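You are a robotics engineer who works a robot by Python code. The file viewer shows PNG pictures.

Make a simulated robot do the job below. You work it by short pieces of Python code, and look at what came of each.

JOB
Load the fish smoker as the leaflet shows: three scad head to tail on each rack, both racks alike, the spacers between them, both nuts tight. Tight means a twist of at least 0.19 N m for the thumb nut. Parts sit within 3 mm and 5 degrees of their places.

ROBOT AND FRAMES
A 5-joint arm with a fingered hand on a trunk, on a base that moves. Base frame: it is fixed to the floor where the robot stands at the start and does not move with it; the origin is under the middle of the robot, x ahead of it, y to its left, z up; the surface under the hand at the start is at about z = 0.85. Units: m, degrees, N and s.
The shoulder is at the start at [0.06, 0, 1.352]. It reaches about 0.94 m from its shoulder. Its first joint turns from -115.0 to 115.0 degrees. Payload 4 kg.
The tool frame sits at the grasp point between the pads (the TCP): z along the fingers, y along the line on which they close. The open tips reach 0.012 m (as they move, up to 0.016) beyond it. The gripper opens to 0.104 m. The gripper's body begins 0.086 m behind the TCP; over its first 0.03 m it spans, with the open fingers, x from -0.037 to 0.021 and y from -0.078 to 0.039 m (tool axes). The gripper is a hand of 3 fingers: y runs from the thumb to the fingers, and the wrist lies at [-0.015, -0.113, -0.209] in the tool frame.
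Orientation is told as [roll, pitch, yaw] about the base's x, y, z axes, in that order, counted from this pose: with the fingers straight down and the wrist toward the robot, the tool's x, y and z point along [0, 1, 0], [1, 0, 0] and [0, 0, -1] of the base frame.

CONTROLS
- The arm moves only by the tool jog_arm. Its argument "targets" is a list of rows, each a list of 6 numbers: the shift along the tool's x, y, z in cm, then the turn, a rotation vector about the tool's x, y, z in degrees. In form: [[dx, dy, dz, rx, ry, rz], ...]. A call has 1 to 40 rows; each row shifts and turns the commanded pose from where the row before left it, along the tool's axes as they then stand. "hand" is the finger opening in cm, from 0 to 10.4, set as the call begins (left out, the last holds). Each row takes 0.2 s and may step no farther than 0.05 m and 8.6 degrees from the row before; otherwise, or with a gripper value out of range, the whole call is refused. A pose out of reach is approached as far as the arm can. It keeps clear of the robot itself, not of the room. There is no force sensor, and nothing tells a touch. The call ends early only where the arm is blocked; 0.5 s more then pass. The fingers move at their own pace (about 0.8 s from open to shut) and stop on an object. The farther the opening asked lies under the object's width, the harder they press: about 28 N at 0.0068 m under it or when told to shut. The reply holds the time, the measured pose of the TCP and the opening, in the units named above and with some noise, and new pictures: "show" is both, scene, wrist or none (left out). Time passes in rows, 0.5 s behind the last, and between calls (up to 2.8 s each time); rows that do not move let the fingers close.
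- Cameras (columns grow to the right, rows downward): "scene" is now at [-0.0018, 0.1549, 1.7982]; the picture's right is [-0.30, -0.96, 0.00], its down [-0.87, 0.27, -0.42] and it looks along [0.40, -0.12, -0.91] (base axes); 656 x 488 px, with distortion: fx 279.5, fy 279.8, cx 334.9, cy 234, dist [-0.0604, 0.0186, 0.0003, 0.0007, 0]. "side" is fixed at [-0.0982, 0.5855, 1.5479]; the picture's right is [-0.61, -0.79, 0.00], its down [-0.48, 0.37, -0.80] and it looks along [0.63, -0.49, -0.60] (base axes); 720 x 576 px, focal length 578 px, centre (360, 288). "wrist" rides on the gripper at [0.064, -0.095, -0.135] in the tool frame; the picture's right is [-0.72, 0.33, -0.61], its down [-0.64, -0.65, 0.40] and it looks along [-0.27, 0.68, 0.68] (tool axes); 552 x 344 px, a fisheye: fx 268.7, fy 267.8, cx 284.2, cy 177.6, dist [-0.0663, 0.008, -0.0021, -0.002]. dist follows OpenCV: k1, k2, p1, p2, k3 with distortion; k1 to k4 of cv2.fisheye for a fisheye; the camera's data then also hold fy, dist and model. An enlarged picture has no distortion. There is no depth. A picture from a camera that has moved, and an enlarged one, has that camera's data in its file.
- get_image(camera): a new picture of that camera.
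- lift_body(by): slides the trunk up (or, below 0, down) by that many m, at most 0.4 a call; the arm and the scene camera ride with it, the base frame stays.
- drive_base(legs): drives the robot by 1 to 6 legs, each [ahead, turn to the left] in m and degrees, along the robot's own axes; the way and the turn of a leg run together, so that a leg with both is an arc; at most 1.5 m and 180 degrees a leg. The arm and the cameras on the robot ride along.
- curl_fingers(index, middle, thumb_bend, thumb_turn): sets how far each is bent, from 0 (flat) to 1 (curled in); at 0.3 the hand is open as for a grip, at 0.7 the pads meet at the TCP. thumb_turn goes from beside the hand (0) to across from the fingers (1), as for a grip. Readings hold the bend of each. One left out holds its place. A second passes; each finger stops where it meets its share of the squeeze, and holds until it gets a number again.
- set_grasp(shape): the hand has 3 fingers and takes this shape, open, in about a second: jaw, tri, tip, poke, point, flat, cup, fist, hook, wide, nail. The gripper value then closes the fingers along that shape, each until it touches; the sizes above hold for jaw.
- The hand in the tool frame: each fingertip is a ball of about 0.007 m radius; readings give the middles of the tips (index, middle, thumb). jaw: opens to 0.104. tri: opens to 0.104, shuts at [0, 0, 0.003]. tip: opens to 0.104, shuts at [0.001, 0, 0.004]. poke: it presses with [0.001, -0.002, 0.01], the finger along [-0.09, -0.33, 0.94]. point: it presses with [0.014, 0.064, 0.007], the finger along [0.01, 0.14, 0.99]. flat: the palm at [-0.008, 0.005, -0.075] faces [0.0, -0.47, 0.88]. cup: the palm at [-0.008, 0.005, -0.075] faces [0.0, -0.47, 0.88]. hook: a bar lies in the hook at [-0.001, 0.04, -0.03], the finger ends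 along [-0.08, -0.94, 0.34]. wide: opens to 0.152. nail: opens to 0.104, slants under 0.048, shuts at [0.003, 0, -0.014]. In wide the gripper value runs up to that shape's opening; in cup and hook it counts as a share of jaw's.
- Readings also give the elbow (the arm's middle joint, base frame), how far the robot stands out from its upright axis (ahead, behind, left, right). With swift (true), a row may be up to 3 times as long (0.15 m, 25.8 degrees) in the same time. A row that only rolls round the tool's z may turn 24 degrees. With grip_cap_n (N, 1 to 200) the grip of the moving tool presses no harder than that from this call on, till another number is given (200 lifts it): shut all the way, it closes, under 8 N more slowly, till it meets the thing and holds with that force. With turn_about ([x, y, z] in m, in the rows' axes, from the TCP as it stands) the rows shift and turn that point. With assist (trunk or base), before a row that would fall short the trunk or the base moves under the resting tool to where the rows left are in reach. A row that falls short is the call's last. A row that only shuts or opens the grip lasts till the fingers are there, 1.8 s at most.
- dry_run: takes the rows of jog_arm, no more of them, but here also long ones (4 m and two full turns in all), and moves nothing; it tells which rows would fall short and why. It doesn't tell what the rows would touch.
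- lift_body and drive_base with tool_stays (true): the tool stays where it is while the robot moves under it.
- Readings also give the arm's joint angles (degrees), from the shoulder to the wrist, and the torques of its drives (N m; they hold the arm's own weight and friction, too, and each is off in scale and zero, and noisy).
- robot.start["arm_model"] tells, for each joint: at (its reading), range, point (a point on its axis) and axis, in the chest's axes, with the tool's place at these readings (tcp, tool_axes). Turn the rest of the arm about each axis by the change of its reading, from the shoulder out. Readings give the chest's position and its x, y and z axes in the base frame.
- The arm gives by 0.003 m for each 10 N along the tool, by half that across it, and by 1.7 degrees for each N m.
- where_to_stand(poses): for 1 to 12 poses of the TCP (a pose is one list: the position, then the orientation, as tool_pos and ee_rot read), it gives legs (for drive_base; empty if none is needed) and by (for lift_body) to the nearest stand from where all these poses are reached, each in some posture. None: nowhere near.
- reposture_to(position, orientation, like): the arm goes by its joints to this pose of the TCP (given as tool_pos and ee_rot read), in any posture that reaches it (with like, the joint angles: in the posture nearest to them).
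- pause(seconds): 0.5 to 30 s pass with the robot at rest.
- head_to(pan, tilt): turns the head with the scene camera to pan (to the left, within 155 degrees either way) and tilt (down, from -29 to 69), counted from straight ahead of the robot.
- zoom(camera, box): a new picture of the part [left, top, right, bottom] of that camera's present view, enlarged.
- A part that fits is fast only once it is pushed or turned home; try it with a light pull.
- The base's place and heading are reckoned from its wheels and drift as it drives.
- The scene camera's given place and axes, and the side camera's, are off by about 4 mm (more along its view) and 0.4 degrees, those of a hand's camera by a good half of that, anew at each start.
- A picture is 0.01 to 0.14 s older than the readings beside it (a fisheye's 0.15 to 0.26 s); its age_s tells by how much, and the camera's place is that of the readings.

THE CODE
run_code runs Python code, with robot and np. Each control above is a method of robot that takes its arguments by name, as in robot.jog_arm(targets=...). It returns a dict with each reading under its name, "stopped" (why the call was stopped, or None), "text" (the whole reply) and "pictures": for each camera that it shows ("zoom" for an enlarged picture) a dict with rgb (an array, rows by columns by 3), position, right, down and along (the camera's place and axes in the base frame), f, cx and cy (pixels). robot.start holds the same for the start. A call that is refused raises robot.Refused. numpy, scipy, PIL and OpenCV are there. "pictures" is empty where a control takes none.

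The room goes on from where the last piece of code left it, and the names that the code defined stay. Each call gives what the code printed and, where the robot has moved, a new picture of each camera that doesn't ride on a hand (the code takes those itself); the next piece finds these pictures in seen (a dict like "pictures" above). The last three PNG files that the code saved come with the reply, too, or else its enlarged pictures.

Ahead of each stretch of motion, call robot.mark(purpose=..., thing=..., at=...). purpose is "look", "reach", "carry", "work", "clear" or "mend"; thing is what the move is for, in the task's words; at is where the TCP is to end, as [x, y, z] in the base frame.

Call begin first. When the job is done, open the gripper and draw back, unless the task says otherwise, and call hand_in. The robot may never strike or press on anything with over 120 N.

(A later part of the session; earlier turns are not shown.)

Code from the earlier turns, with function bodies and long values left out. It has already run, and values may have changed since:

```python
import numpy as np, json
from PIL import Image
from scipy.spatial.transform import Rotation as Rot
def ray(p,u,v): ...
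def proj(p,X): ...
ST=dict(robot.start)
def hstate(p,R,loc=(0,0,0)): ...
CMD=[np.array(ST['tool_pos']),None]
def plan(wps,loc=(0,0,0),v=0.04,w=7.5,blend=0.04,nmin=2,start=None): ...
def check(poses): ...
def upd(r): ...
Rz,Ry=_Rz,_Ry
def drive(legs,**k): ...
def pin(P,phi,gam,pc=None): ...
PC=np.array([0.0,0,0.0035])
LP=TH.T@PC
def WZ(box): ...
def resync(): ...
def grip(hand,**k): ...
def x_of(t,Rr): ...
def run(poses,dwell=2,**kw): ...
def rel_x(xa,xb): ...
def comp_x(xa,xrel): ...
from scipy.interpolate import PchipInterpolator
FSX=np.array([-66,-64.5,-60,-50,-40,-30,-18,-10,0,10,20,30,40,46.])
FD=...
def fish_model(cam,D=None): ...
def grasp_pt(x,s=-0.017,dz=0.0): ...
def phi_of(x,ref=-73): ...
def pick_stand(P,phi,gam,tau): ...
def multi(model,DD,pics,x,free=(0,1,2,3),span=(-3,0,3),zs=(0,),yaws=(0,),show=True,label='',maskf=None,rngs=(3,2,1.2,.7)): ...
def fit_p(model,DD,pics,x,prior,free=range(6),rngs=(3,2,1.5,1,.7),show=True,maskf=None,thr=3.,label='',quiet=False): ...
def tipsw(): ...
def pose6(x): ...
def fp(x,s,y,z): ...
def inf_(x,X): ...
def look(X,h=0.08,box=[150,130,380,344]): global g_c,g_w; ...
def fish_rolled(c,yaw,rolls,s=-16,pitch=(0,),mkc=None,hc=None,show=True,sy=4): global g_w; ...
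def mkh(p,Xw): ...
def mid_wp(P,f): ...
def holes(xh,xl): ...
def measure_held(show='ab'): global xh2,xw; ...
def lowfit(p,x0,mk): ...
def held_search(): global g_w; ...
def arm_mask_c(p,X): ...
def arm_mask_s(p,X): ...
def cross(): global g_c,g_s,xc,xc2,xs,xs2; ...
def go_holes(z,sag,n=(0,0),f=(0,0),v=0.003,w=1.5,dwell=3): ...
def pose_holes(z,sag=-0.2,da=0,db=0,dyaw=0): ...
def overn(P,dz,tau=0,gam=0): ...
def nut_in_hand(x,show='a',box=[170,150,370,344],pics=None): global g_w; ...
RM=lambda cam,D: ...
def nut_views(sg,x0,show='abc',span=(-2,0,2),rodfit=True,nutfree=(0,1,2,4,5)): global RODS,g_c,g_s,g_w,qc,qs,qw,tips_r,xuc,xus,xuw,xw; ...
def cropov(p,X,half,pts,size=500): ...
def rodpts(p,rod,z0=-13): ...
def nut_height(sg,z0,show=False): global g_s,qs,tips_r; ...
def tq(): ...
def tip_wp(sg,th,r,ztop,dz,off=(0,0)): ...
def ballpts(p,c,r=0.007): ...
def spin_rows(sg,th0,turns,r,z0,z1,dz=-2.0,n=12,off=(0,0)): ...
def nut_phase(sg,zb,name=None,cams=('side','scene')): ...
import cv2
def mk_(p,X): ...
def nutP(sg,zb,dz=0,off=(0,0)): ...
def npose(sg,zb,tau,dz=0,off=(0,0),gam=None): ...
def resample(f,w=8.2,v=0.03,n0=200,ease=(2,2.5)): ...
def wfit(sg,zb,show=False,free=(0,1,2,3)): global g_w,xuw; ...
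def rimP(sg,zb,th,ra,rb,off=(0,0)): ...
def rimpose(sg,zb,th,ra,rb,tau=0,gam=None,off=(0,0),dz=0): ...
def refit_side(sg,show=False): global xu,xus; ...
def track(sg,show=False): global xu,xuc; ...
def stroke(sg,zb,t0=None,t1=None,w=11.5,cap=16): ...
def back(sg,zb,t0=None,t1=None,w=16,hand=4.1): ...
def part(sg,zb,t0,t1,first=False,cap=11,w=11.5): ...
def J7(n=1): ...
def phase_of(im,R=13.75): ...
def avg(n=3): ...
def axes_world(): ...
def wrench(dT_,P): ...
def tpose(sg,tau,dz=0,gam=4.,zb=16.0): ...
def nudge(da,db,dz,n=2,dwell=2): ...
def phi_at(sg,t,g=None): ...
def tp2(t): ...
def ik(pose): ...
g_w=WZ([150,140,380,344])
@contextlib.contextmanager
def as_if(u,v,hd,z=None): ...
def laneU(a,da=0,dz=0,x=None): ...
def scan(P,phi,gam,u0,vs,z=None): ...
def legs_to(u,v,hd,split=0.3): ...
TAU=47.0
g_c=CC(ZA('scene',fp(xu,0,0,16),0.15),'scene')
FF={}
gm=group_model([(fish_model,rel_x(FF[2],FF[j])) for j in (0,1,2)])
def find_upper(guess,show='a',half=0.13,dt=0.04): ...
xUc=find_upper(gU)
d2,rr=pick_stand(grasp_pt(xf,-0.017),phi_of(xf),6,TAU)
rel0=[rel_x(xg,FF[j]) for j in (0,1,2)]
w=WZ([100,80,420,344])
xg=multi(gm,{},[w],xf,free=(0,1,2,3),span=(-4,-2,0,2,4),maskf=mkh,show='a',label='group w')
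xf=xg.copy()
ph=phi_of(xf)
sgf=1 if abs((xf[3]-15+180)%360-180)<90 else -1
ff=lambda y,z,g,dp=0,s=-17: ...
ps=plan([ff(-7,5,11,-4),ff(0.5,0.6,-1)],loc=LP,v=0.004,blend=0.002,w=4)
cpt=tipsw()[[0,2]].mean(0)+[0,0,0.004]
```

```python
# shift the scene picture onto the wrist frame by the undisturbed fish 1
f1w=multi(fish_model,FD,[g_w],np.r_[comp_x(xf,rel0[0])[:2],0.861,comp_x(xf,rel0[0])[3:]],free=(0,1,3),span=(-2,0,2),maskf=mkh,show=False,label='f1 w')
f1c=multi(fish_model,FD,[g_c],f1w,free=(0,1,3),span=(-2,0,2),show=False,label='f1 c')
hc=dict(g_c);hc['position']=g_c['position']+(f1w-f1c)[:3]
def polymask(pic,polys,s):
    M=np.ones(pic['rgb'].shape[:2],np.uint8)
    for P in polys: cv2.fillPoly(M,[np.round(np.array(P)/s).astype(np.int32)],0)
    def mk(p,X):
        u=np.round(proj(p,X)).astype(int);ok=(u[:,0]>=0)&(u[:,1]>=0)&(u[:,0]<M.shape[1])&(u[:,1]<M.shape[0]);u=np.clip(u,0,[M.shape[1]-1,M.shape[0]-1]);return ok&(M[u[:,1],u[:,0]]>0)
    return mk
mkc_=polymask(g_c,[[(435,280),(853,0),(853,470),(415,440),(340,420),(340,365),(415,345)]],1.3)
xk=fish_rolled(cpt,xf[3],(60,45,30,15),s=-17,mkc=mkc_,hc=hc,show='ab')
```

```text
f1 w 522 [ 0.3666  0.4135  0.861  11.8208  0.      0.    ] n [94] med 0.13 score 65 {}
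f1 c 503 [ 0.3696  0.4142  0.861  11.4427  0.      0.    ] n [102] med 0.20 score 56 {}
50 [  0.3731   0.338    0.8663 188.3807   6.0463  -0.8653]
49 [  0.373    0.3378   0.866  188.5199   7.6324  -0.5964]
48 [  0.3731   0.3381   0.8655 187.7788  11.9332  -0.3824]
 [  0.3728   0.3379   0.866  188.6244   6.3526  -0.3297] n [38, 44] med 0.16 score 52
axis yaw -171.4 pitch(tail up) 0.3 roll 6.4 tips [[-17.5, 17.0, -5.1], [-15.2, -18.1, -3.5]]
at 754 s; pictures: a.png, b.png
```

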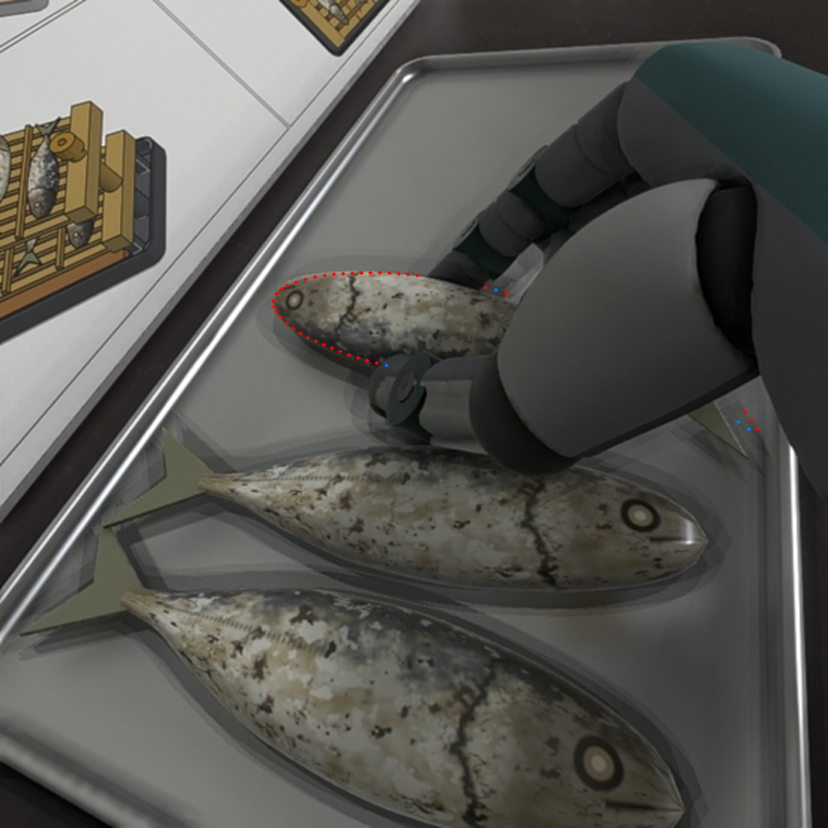

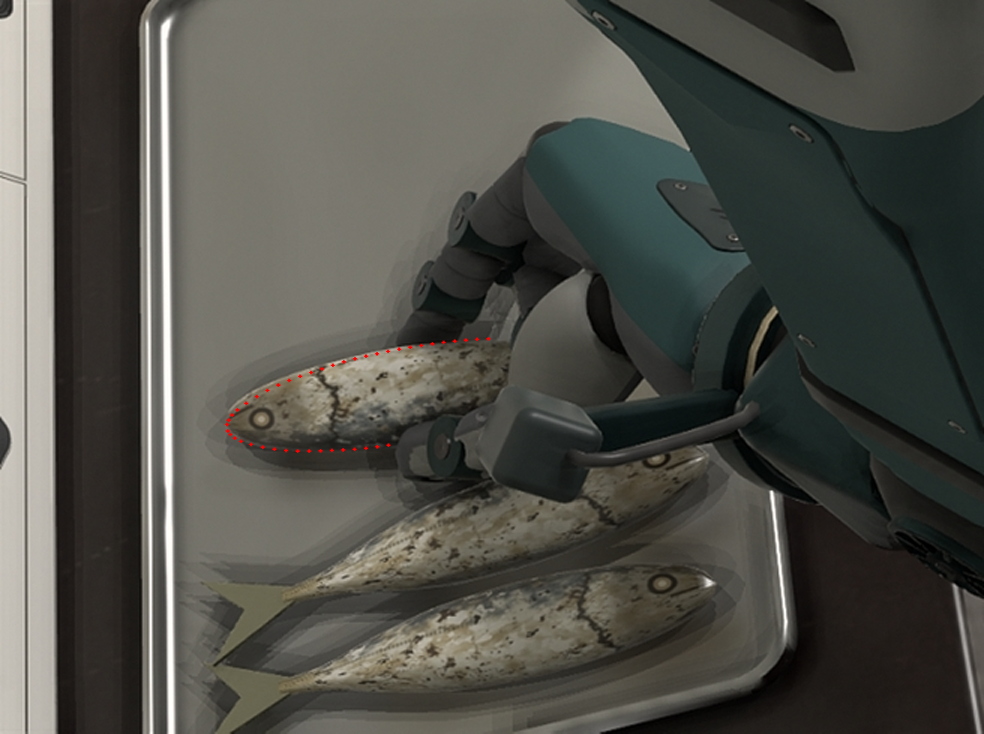

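```python
mkw=polymask(g_w,[[(425,290),(480,200),(640,40),(828,40),(828,500),(775,365),(690,410),(560,480),(470,440),(365,430),(365,355),(490,345),(520,300)]],1.5)
def fit2(x0s,mk1,mk2,pics,prior=lambda x:np.zeros(1),show='ab'):
    mf=lambda p,X:mk1(p,X) if p is pics[0] else mk2(p,X)
    res=[fit_p(fish_model,FD,pics,x,prior,maskf=mf,show=False,quiet=True,rngs=(3,2,1.2,.7)) for x in x0s];res.sort(key=lambda a:-a[1])
    for x,s_ in res[:5]: print(round(s_),x)
    return fit_p(fish_model,FD,pics,res[0][0],prior,maskf=mf,rngs=(.7,),show=show)[0]
def describe(x):
    t,R=pose6(x);ax=R[:,0];side=np.cross([0,0,1],ax);side/=np.linalg.norm(side);up=np.cross(ax,side);M=np.stack([ax,side,up],1)
    print('axis yaw %.1f pitch(tail up) %.1f roll %.1f'%(np.degrees(np.arctan2(ax[1],ax[0])),np.degrees(np.arcsin(ax[2])),np.degrees(np.arctan2(R[:,1]@up,R[:,1]@side))),'tips',np.round(1000*(tipsw()-t)@M,1)[[0,2]].tolist())
xk=fit2([np.r_[0.3725,0.338,0.863+dz,yw,ro,pt] for ro in(15,30,45) for pt in(2,5) for yw in(187,189.5) for dz in(0,.0015)],mkw,mkc_,[g_w,hc]);describe(xk)
```

```text
63 [  0.3767   0.3324   0.8546 188.0048  42.1085   7.3456]
63 [  0.3767   0.3322   0.8544 188.1123  41.5554   7.7142]
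63 [  0.3768   0.3324   0.8548 188.2568  37.932    7.1397]
62 [  0.3758   0.3317   0.8533 190.2303  22.1351  10.9336]
62 [  0.3765   0.3348   0.8588 187.2752  17.4196   2.2564]
 [  0.3768   0.3326   0.855  187.8929  41.7298   6.6322] n [41, 43] med 0.10 score 62
axis yaw -169.8 pitch(tail up) -6.1 roll 41.9 tips [[-14.6, 11.6, 4.2], [-13.4, -23.5, 6.1]]
at 754 s; pictures: a.png, b.png
```

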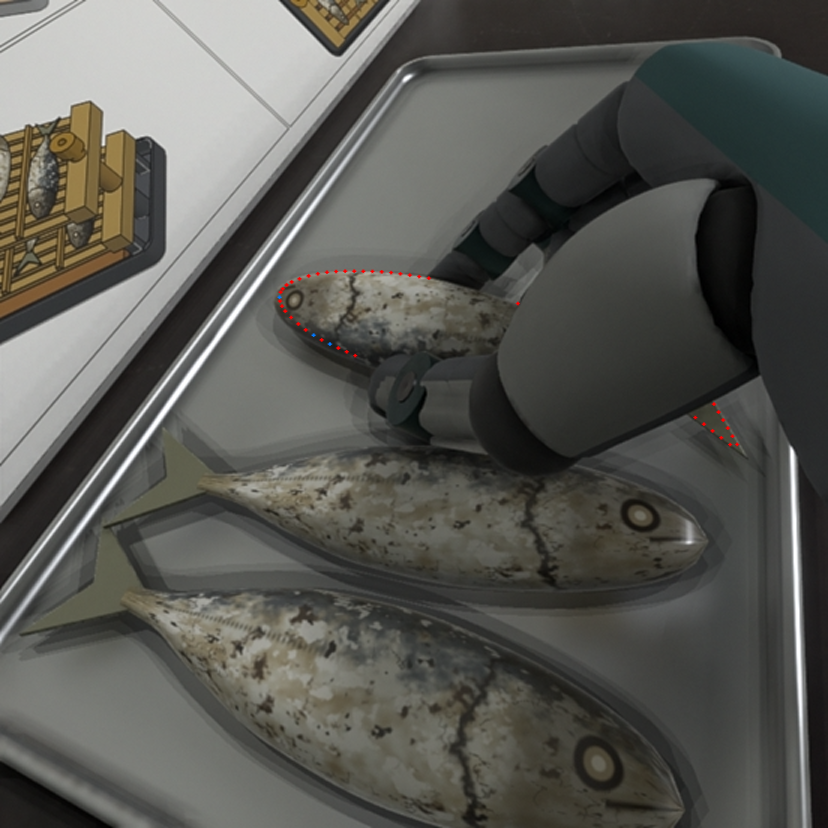

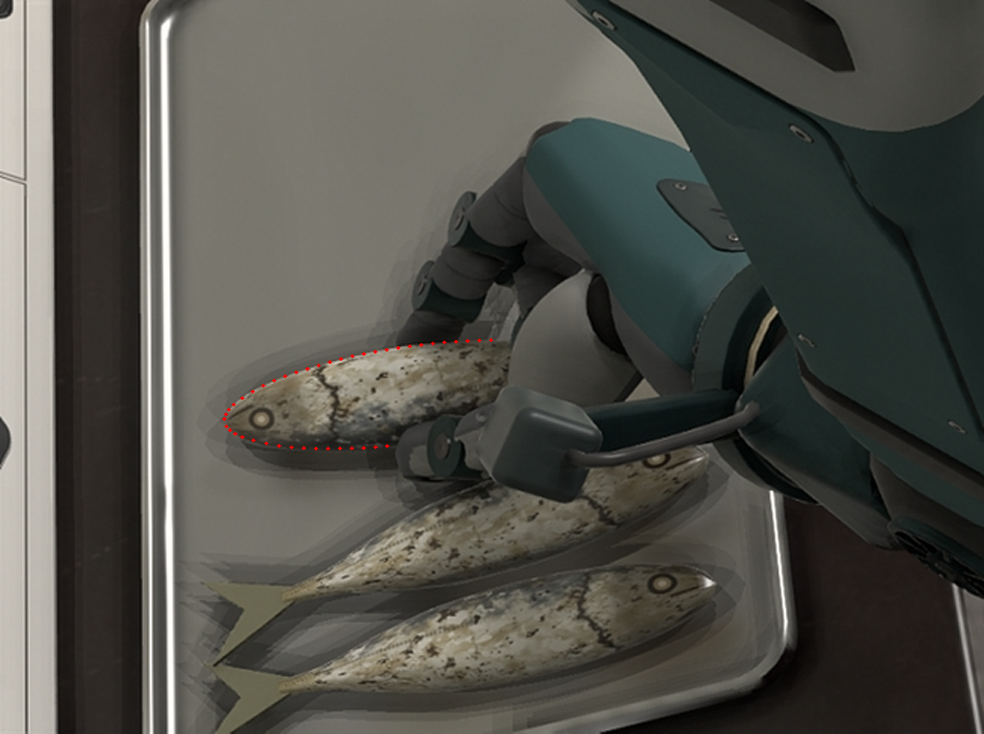

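```python
robot.mark(purpose='carry',thing='scad to the middle of the upper rack',at=[float(v) for v in grasp_pt(laneU(0,x=xUc))])
r=grip(1.4,grip_cap_n=10)
look(xf[:3]);w0=g_w
P0,psi,tilt,_=hstate(*CMD,LP)
r=run(plan([(P0+[0,0,0.012],psi,tilt)],loc=LP,v=0.005),dwell=2);print(ST['fingertips'],ST['width'])
g_w=WZ([150,130,380,344]);Image.fromarray(np.hstack([w0['rgb'],g_w['rgb']])).save('c.png')
```

```text
t 754.8 width 0.0191 tips [[0.1, 15.5, 4.7], [-7.2, -1.7, -57.9], [1.2, -15.7, 2.6]] pos [0.3869, 0.3392, 0.8636] [  0.89 -15.88  -3.89  -0.42  -0.28]
t 756.3 stopped None pos [0.387  0.3384 0.8756] err mm [ 0.8 -0.7 -0. ] deg [-0.01  0.02  0.01] q [-45.3  44.9 122.6 -51.   66.4] chest [-0.1524, 0.6682, 1.1047]
[[0.0007, 0.0124, 0.0022], [-0.0084, -0.0024, -0.059], [0.0003, -0.0139, 0.0018]] 0.0168
at 756 s; pictures: scene, side, a.png, b.png, c.png
```

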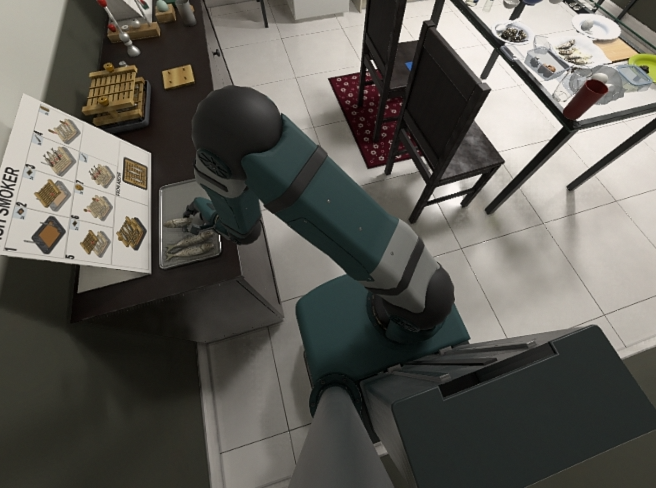

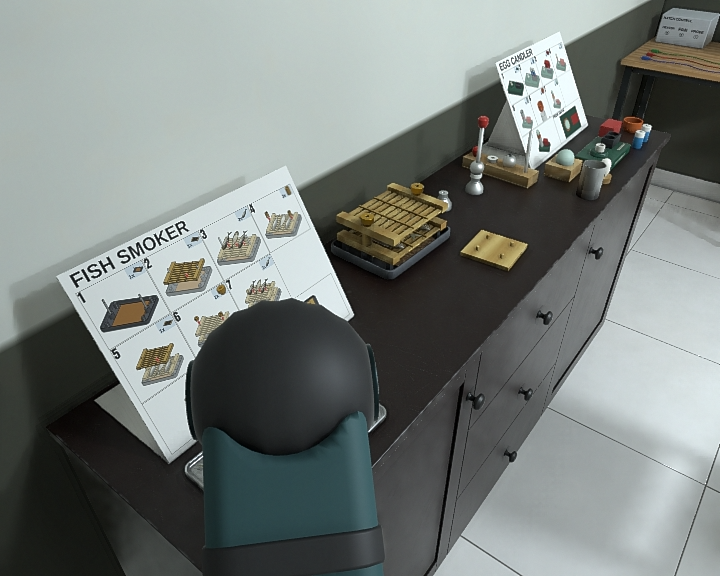

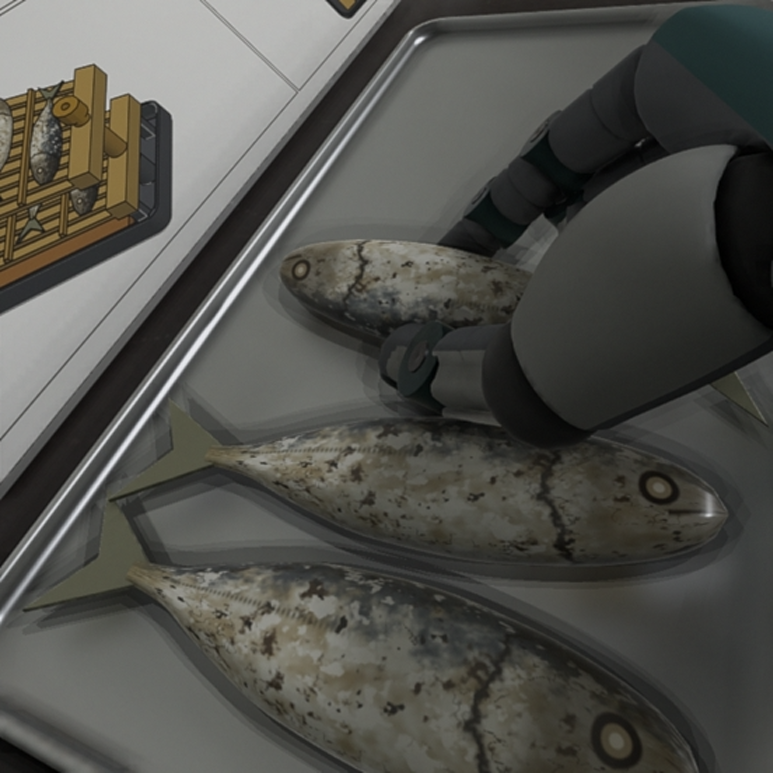

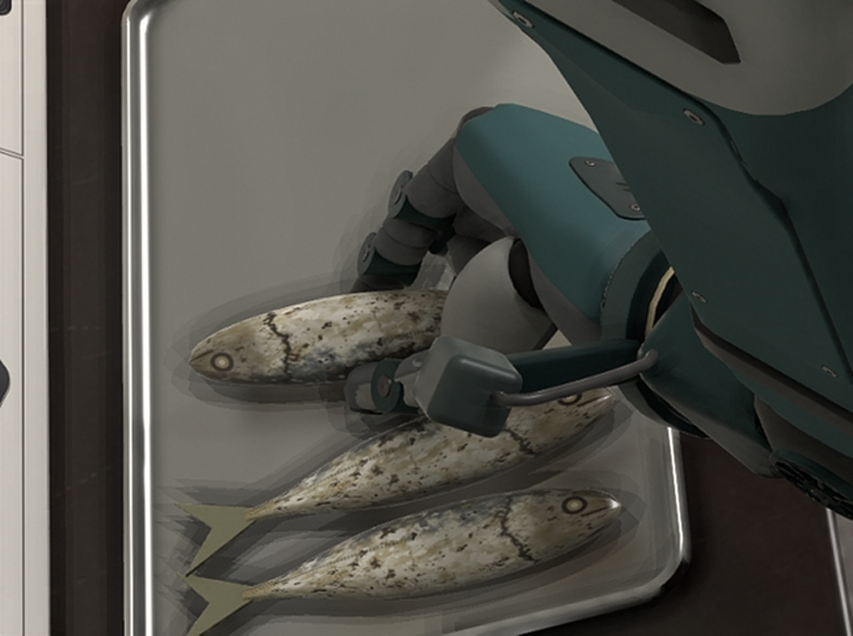

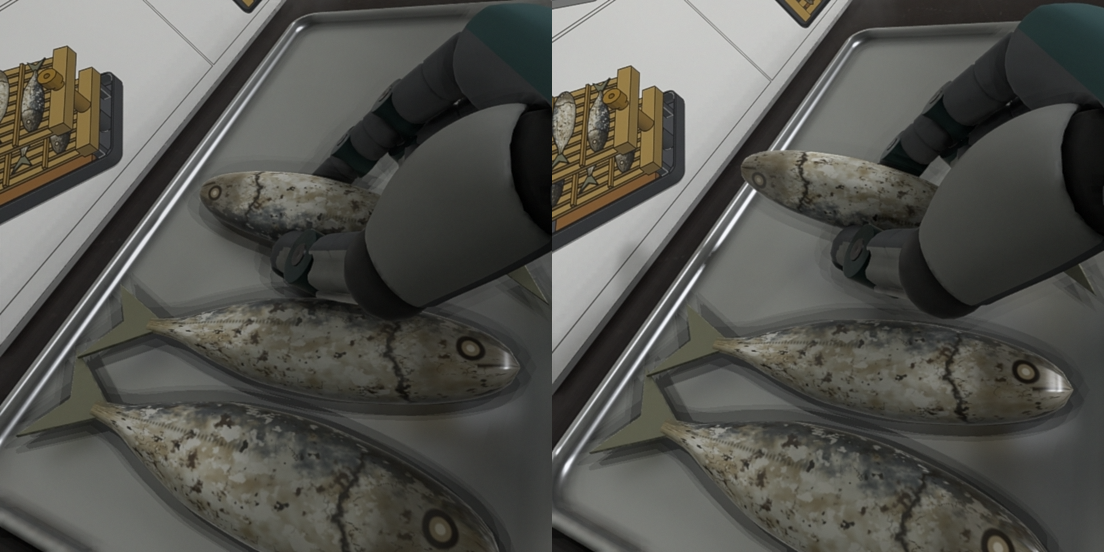

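```python
look(xf[:3]+[0,0,0.012]);hc=dict(g_c);hc['position']=g_c['position']+(f1w-f1c)[:3]
cpt=tipsw()[[0,2]].mean(0)+[0,0,0.004]
mkc_=polymask(g_c,[[(415,260),(853,0),(853,470),(395,420),(325,400),(325,345),(400,320)]],1.3)
xk=fish_rolled(cpt,xf[3],(90,70,50,30),s=-14,pitch=(-5,5),show='c')
```

```text
29 [  0.3761   0.336    0.8789 188.7724  -5.3669   8.1309]
25 [  0.3767   0.3393   0.8782 188.7389  51.3959   0.2406]
24 [  0.3717   0.3386   0.8797 189.3899 105.6773  -6.1125]
 [  0.3759   0.336    0.8786 189.0364  -5.8443   8.5624] n [45] med 0.11 score 30
axis yaw -171.4 pitch(tail up) -8.5 roll -5.9 tips [[-12.9, 10.7, -5.5], [-10.8, -15.5, -5.7]]
at 756 s; pictures: a.png, b.png, c.png
```

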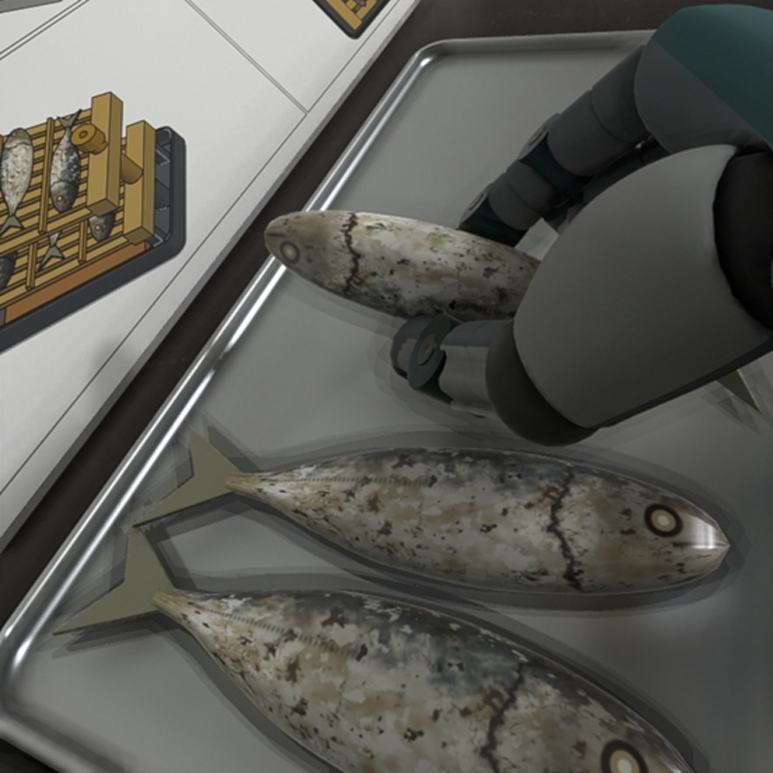

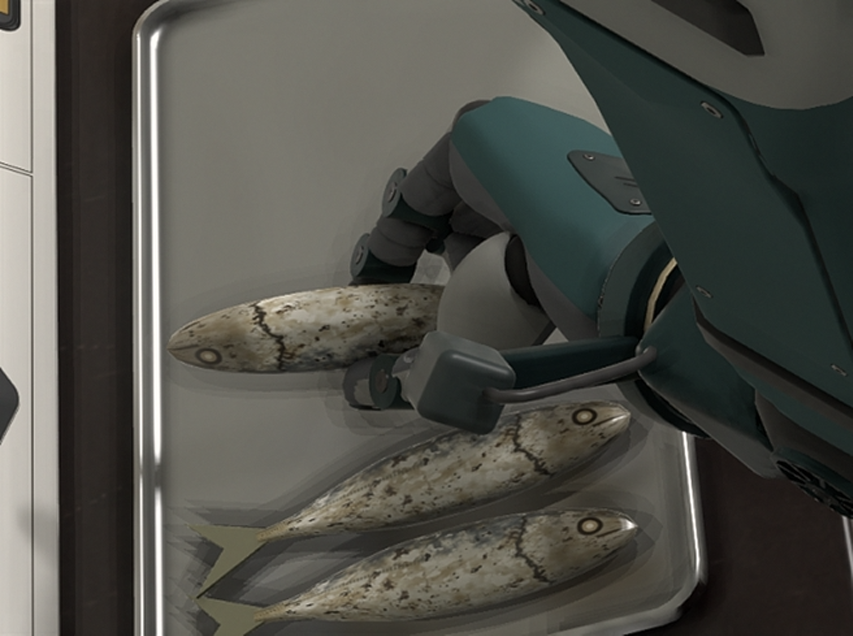

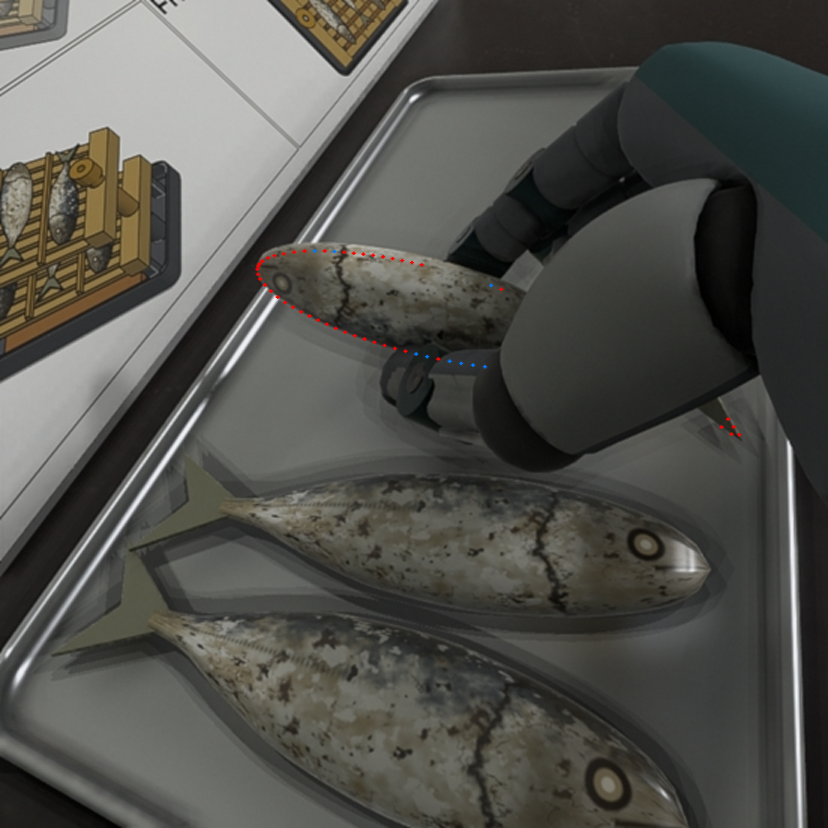

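```python
def surf_pt(p,x,u,v):
    t,R=pose6(x);o,d=ray(p,u,v);o=R.T@(o-t)*1000;d=R.T@d
    xs=FSX.copy();xs[0]=FD['n0'];xs[1]=FD['n0']+1.5;wf=PchipInterpolator(xs,[0.6,3.]+[FD['w%d'%i] for i in range(2,13)]+[2.2])
    k0=-o[2]/d[2]
    for k in np.arange(k0-25,k0+5,0.05):
        q=o+k*d
        if -66<q[0]<45 and (q[1]**2+(q[2]/FD['k'])**2)<wf(q[0])**2: return q
x1=np.r_[comp_x(xg,rel0[0])];x2=comp_x(xg,rel0[1])
EY=[surf_pt(w,xg,421/1.5,425/1.5),surf_pt(w,x1,640/1.5,725/1.5),surf_pt(w,x2,646/1.5,562/1.5)];print(EY)
EYE=np.mean([e for e in EY if e is not None],0)/1000
def held_fit(eyes,pics,mks,c,yaw,rolls=(50,70,90),pitches=(-8,0,8),s=-15,show='ab',wy=1.0):
    tp=tipsw()[[0,2]]
    def prior(x):
        t,R=pose6(x);e=[((proj(p,(t+R@EYE)[None])[0]-u)*np.linalg.norm(t-p['position'])*1000/p['f'])/0.5 for p,u in zip(pics,eyes) if u is not None]
        ax=R[:,0];side=np.cross([0,0,1],ax);side/=np.linalg.norm(side)
        return np.r_[np.concatenate(e) if e else [],1000*(tp.mean(0)-t)@side/wy]
    X0=[]
    for ro in rolls:
        for pt in pitches:
            for dz in(0,4):
                R=Rz(yaw)@Ry(pt)@Rot.from_euler('x',ro,degrees=True).as_matrix();X0.append(x_of(c-R@np.array([s/1e3,0,0])+[0,0,dz/1e3],R))
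    x=fit2(X0,mks[0],mks[-1],pics,prior,show);describe(x);return x
xk=held_fit([np.array([290,250])/1.4,np.array([208,356])/1.3],[g_w,hc],[mkh,mkc_],tipsw()[[0,2]].mean(0),189)
```

```text
[array([-54.6389,  -1.431 ,   4.9276]), array([-54.5251,  -0.9887,   4.9809]), array([-54.3033,  -0.6797,   5.0445])]
-284 [   0.3851    0.3408    0.9106  -23.9412   31.1624 -147.9698]
-310 [   0.3777    0.3406    0.8948 -180.693    -6.806   -20.2882]
-310 [   0.3777    0.3406    0.8949 -180.7946   -7.5251  -20.4333]
-314 [   0.3777    0.3405    0.8938 -181.9234  -21.5787  -19.966 ]
-314 [   0.3769    0.3414    0.8886 -169.1274  145.4856  -18.1768]
 [   0.3849    0.3407    0.9107  -28.3547   36.6764 -146.4915] n [32, 46] med 0.21 score -285
axis yaw -178.3 pitch(tail up) 28.0 roll 172.3 tips [[-21.7, 13.4, -28.8], [-17.3, -12.4, -31.7]]
at 756 s; pictures: a.png, b.png
```

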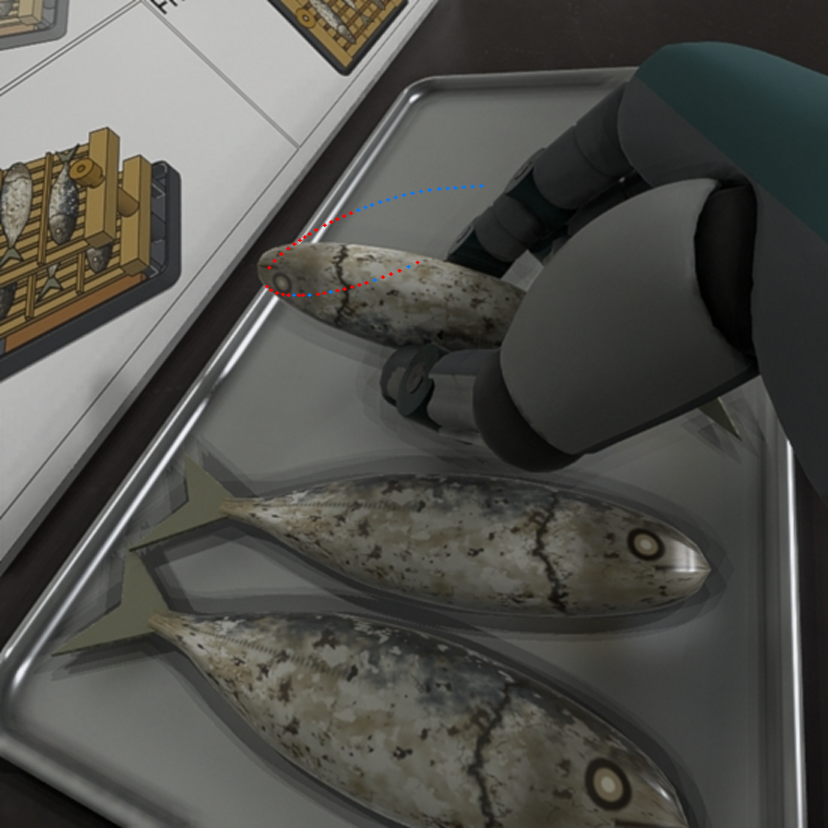

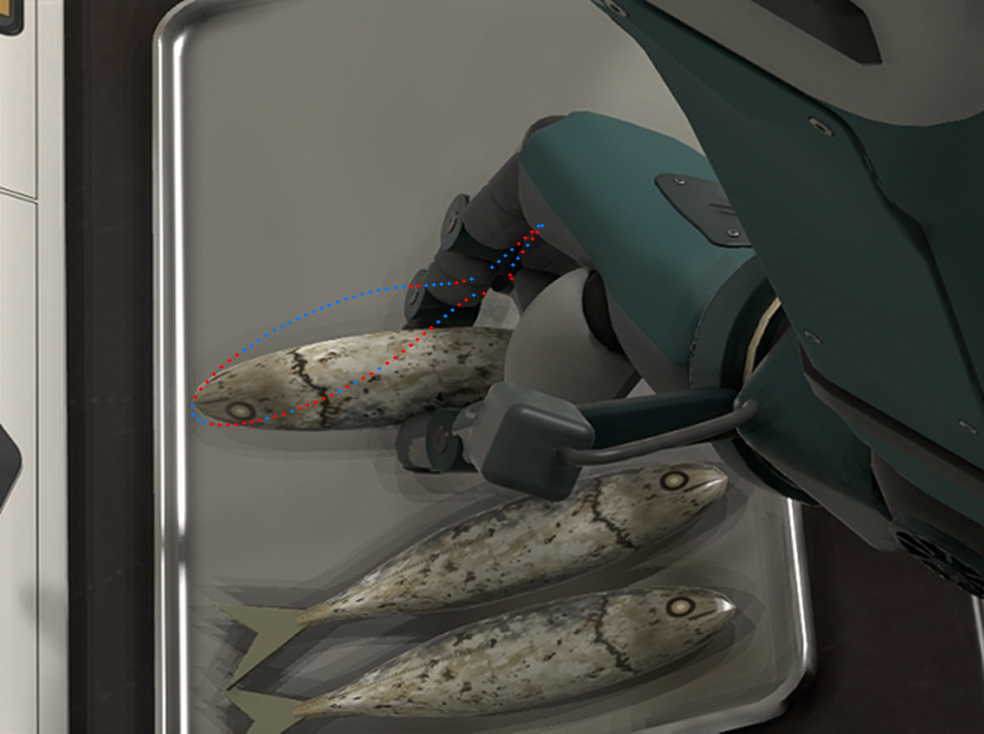

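```python
xk=held_fit([np.array([282,283])/1.5,np.array([240,411])/1.5],[g_w,hc],[mkh,mkc_],tipsw()[[0,2]].mean(0),189)
print('lowest fin tip over floor',1000*(min(fp(xk,66.3,12.9,0)[2],fp(xk,66.3,-12.9,0)[2])-0.853))
```

```text
41 [   0.3713    0.3375    0.8796 -178.5303   64.1956   15.8383]
39 [   0.3724    0.3366    0.8764 -218.9971  114.2397   67.4407]
38 [   0.3712    0.336     0.8815 -215.6664  125.5935   65.7931]
38 [   0.3711    0.3363    0.8814 -206.9349  123.0059   53.3134]
34 [   0.3716    0.3375    0.8787 -192.3695  100.0189   31.9494]
 [   0.3713    0.3374    0.8796 -178.3614   63.878    15.7401] n [42, 37] med 0.19 score 41
axis yaw -170.3 pitch(tail up) -12.6 roll 65.2 tips [[-16.3, 13.1, -8.3], [-14.6, -13.1, -8.5]]
lowest fin tip over floor 0.7456838825288248
at 756 s; pictures: a.png, b.png
```

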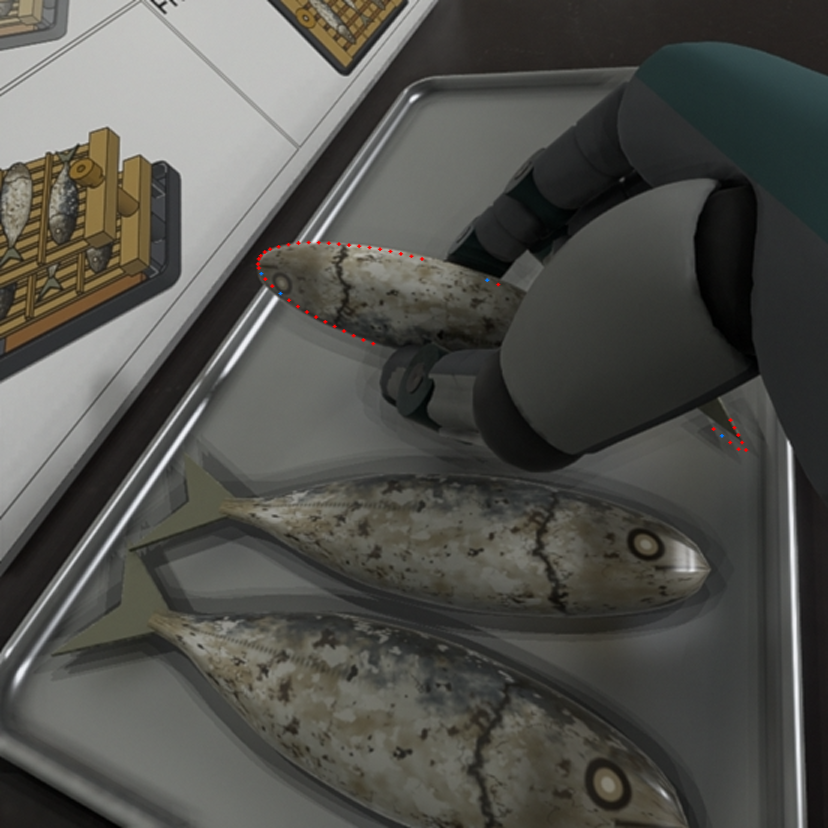

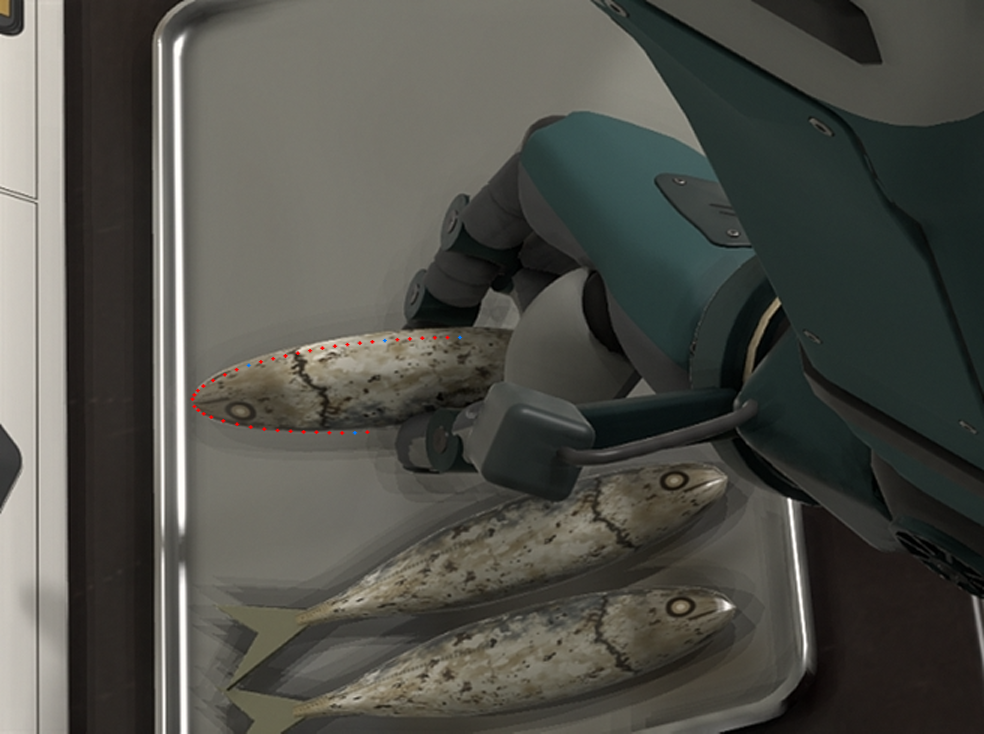

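```python
robot.mark(purpose='mend',thing='scad riding up in the pinch (reseat it)',at=[float(v) for v in CMD[0]-[0,0,0.012]])
P0,psi,tilt,_=hstate(*CMD,LP)
r=run(plan([(P0+[0,0,-0.0115],psi,tilt)],loc=LP,v=0.008),dwell=0,grip_cap_n=3);print(ST['fingertips'],ST['width'])
r=grip(1.8,grip_cap_n=5);r=robot.pause(seconds=0.5);upd(r);print(ST['fingertips'],ST['width'])
look(xf[:3])
```

```text
t 757.6 stopped None pos [0.384  0.3388 0.8661] err mm [-2.2 -0.3  2. ] deg [-0.05  0.22 -0.  ] q [-45.2  46.5 122.2 -52.   66.2] chest [-0.1528, 0.6684, 1.1047]
[[0.0006, 0.0165, 0.0042], [-0.0083, -0.0028, -0.0539], [0.0009, -0.0166, 0.0036]] 0.0169
t 758.3 width 0.019 tips [[-0.4, 18.5, 4.3], [-8.3, -2.8, -53.9], [1.7, -18.1, 2.8]] pos [0.3841, 0.3385, 0.8644] [  0.15 -15.59  -4.02  -0.76  -0.1 ]
[[-0.0007, 0.0176, 0.0048], [-0.0084, -0.0038, -0.0539], [0.0031, -0.0168, 0.003]] 0.0177
at 759 s; pictures: scene, side, a.png, b.png
```

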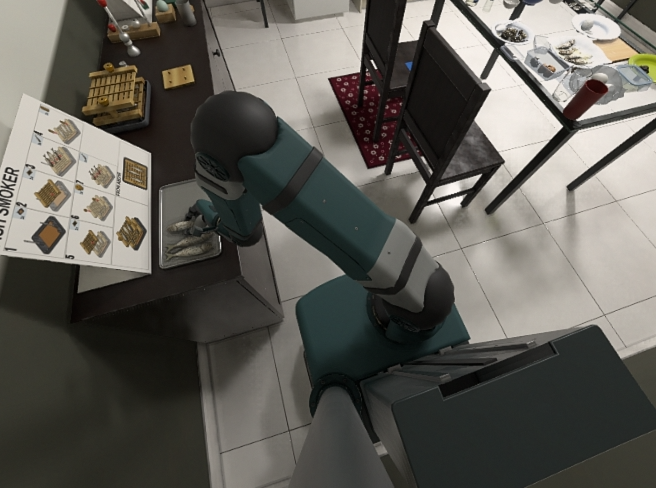

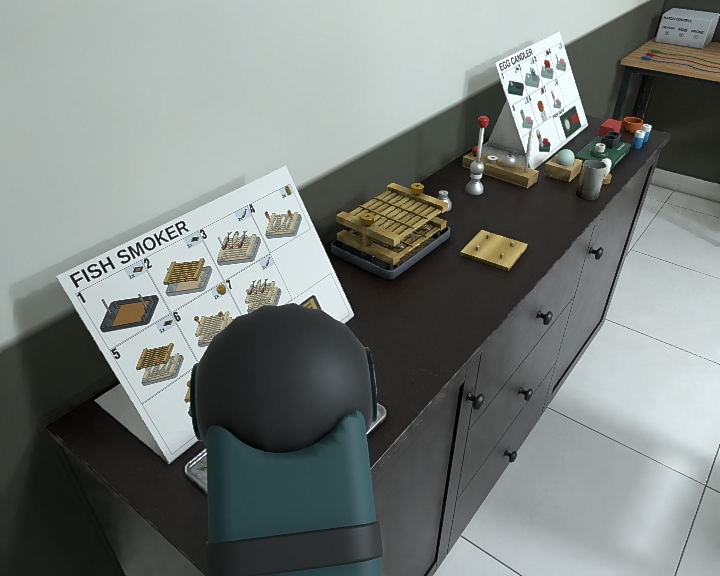

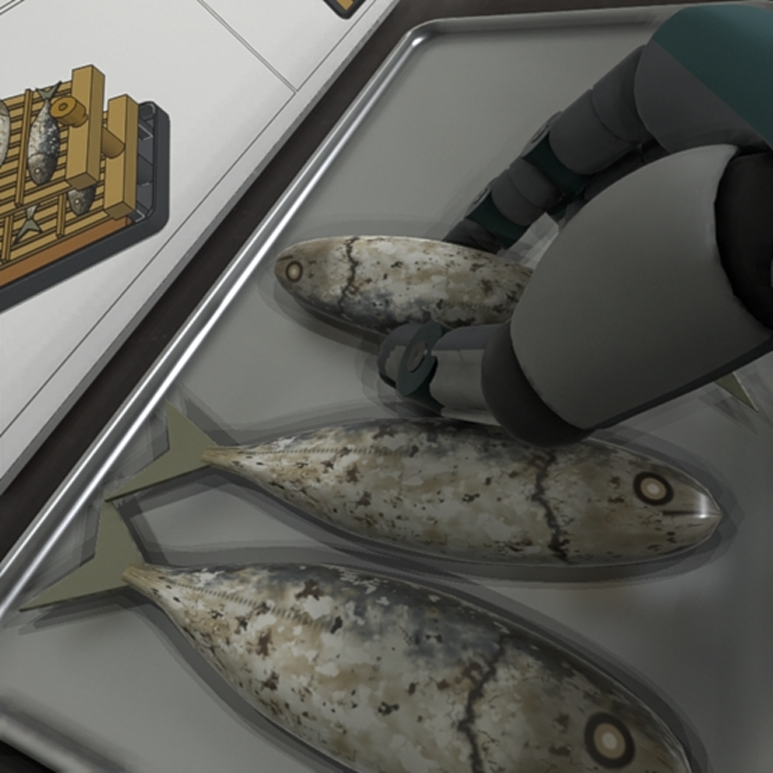

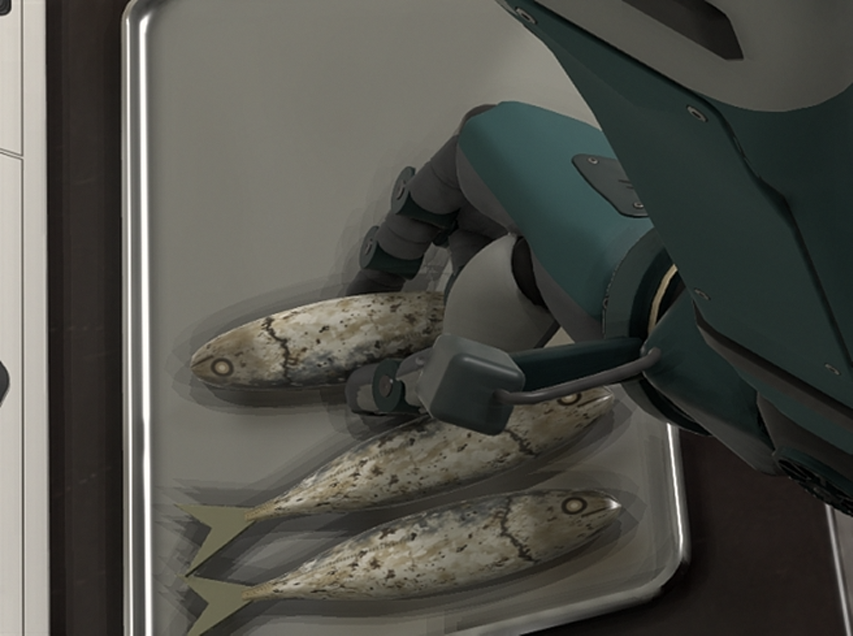

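```python
hc=dict(g_c);hc['position']=g_c['position']+(f1w-f1c)[:3]
mkc_=polymask(g_c,[[(435,280),(853,0),(853,470),(415,440),(340,420),(340,365),(415,345)]],1.3)
xk=held_fit([np.array([293,271])/1.4,np.array([221,367])/1.3],[g_w,hc],[mkh,mkc_],tipsw()[[0,2]].mean(0),189,rolls=(25,40,55),pitches=(-4,0,4))
def clear_floor(x,z0=0.853):
    ro=np.arcsin(abs(pose6(x)[1][2,1]));print('belly over floor %.1f'%(1000*(fp(x,-16,0,0)[2]-z0)-np.hypot(13.4*np.sin(ro),8*np.cos(ro))),'fin %.1f'%(1000*(min(fp(x,66.3,12.9,0)[2],fp(x,66.3,-12.9,0)[2])-z0)))
clear_floor(xk);print(np.round(1000*(tipsw()[[0,2],2]-0.853),1))
```

```text
41 [   0.3745    0.3362    0.8624 -170.3109   36.6062    7.4573]
41 [   0.3745    0.3361    0.8624 -170.2642   36.6225    7.4419]
41 [   0.3745    0.3361    0.8624 -170.2638   36.6232    7.4443]
39 [   0.3743    0.3362    0.8637 -169.6822   35.1888    5.8446]
39 [   0.3741    0.3364    0.8647 -168.9461   29.3684    3.9349]
 [   0.3745    0.3361    0.8623 -170.2548   36.437     7.6035] n [41, 40] med 0.19 score 41
axis yaw -167.9 pitch(tail up) -7.1 roll 36.6 tips [[-15.2, 17.1, -3.1], [-16.5, -17.3, 0.3]]
belly over floor 1.1 fin -6.5
[ 8.1 11.6]
at 759 s; pictures: a.png, b.png
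```

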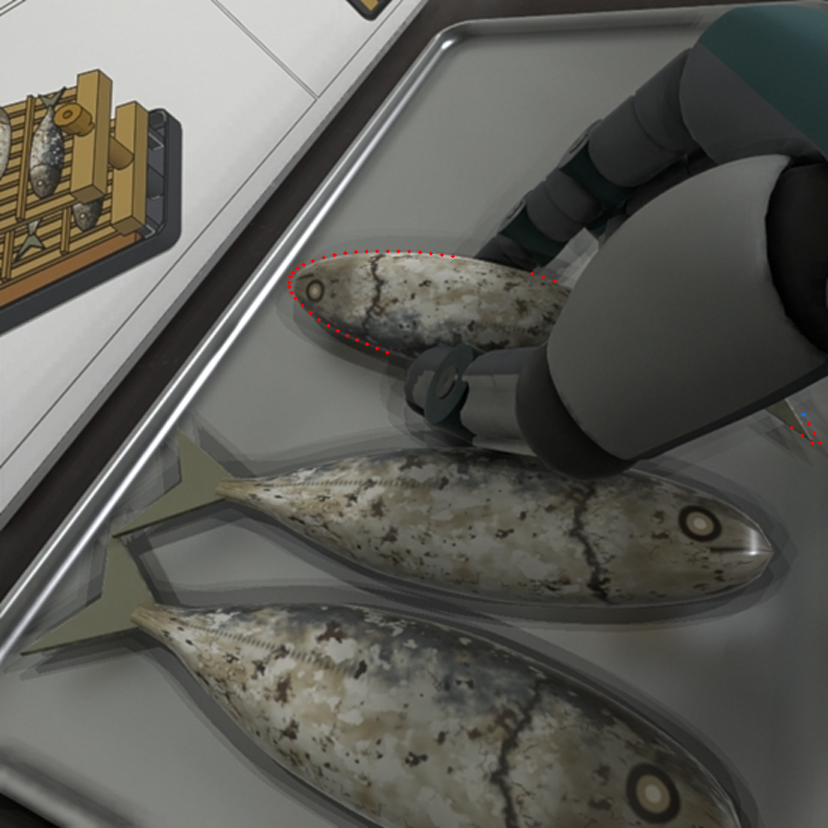

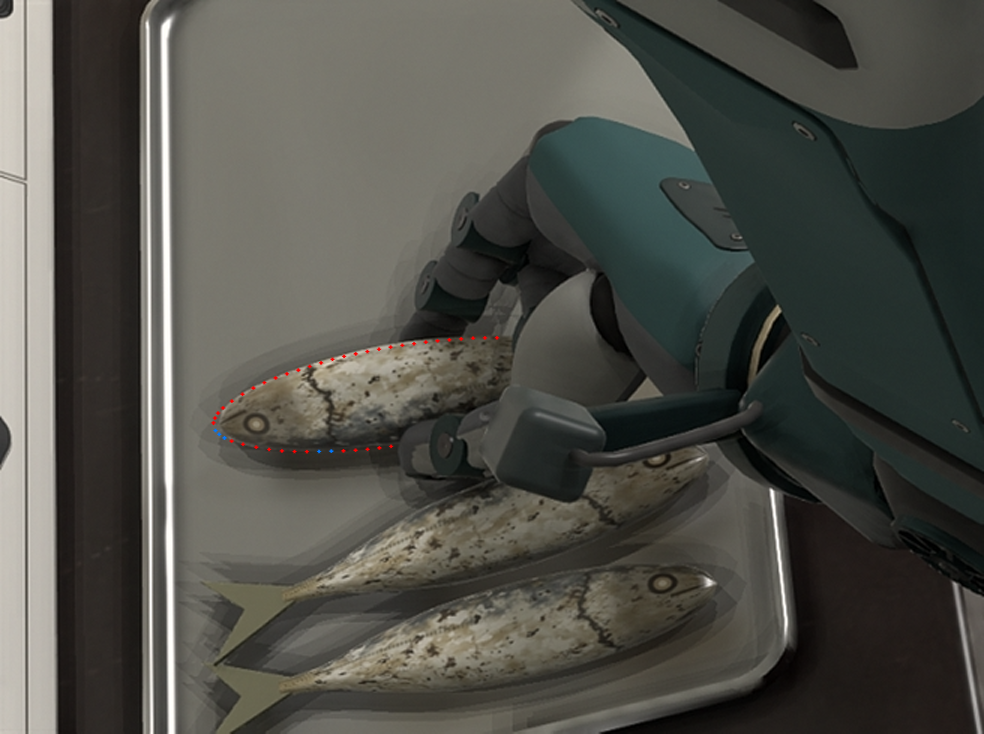

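```python
Pm=CMD[0]+CMD[1]@PC;left=Rz(ph)@np.array([-1.,0,0])
Pt=np.r_[Pm[:2]+0.001*left[:2],0.8666]
ps=plan([pin(Pt,ph,10)[0]],loc=LP,v=0.004,w=5);check(ps)
r=run(ps,dwell=1,hand=2.12);print(ST['fingertips'],ST['width'],np.round(1000*(tipsw()[[0,2],2]-0.853),1))
look(xf[:3])
```

```text
n 6 reach 0.403..0.427 roll [-66. -65.] az [-31. -31.]
t 760.6 stopped None pos [0.3866 0.34   0.8691] err mm [-0.   0.2 -0.1] deg [0.19 0.07 0.06] q [-45.4  39.3 117.  -22.1  64.9] chest [-0.1524, 0.6682, 1.1047]
[[0.0015, 0.0158, 0.0041], [-0.0095, -0.0038, -0.0541], [-0.0002, -0.016, 0.0023]] 0.0197 [11.4 17.1]
at 761 s; pictures: scene, side, a.png, b.png
```

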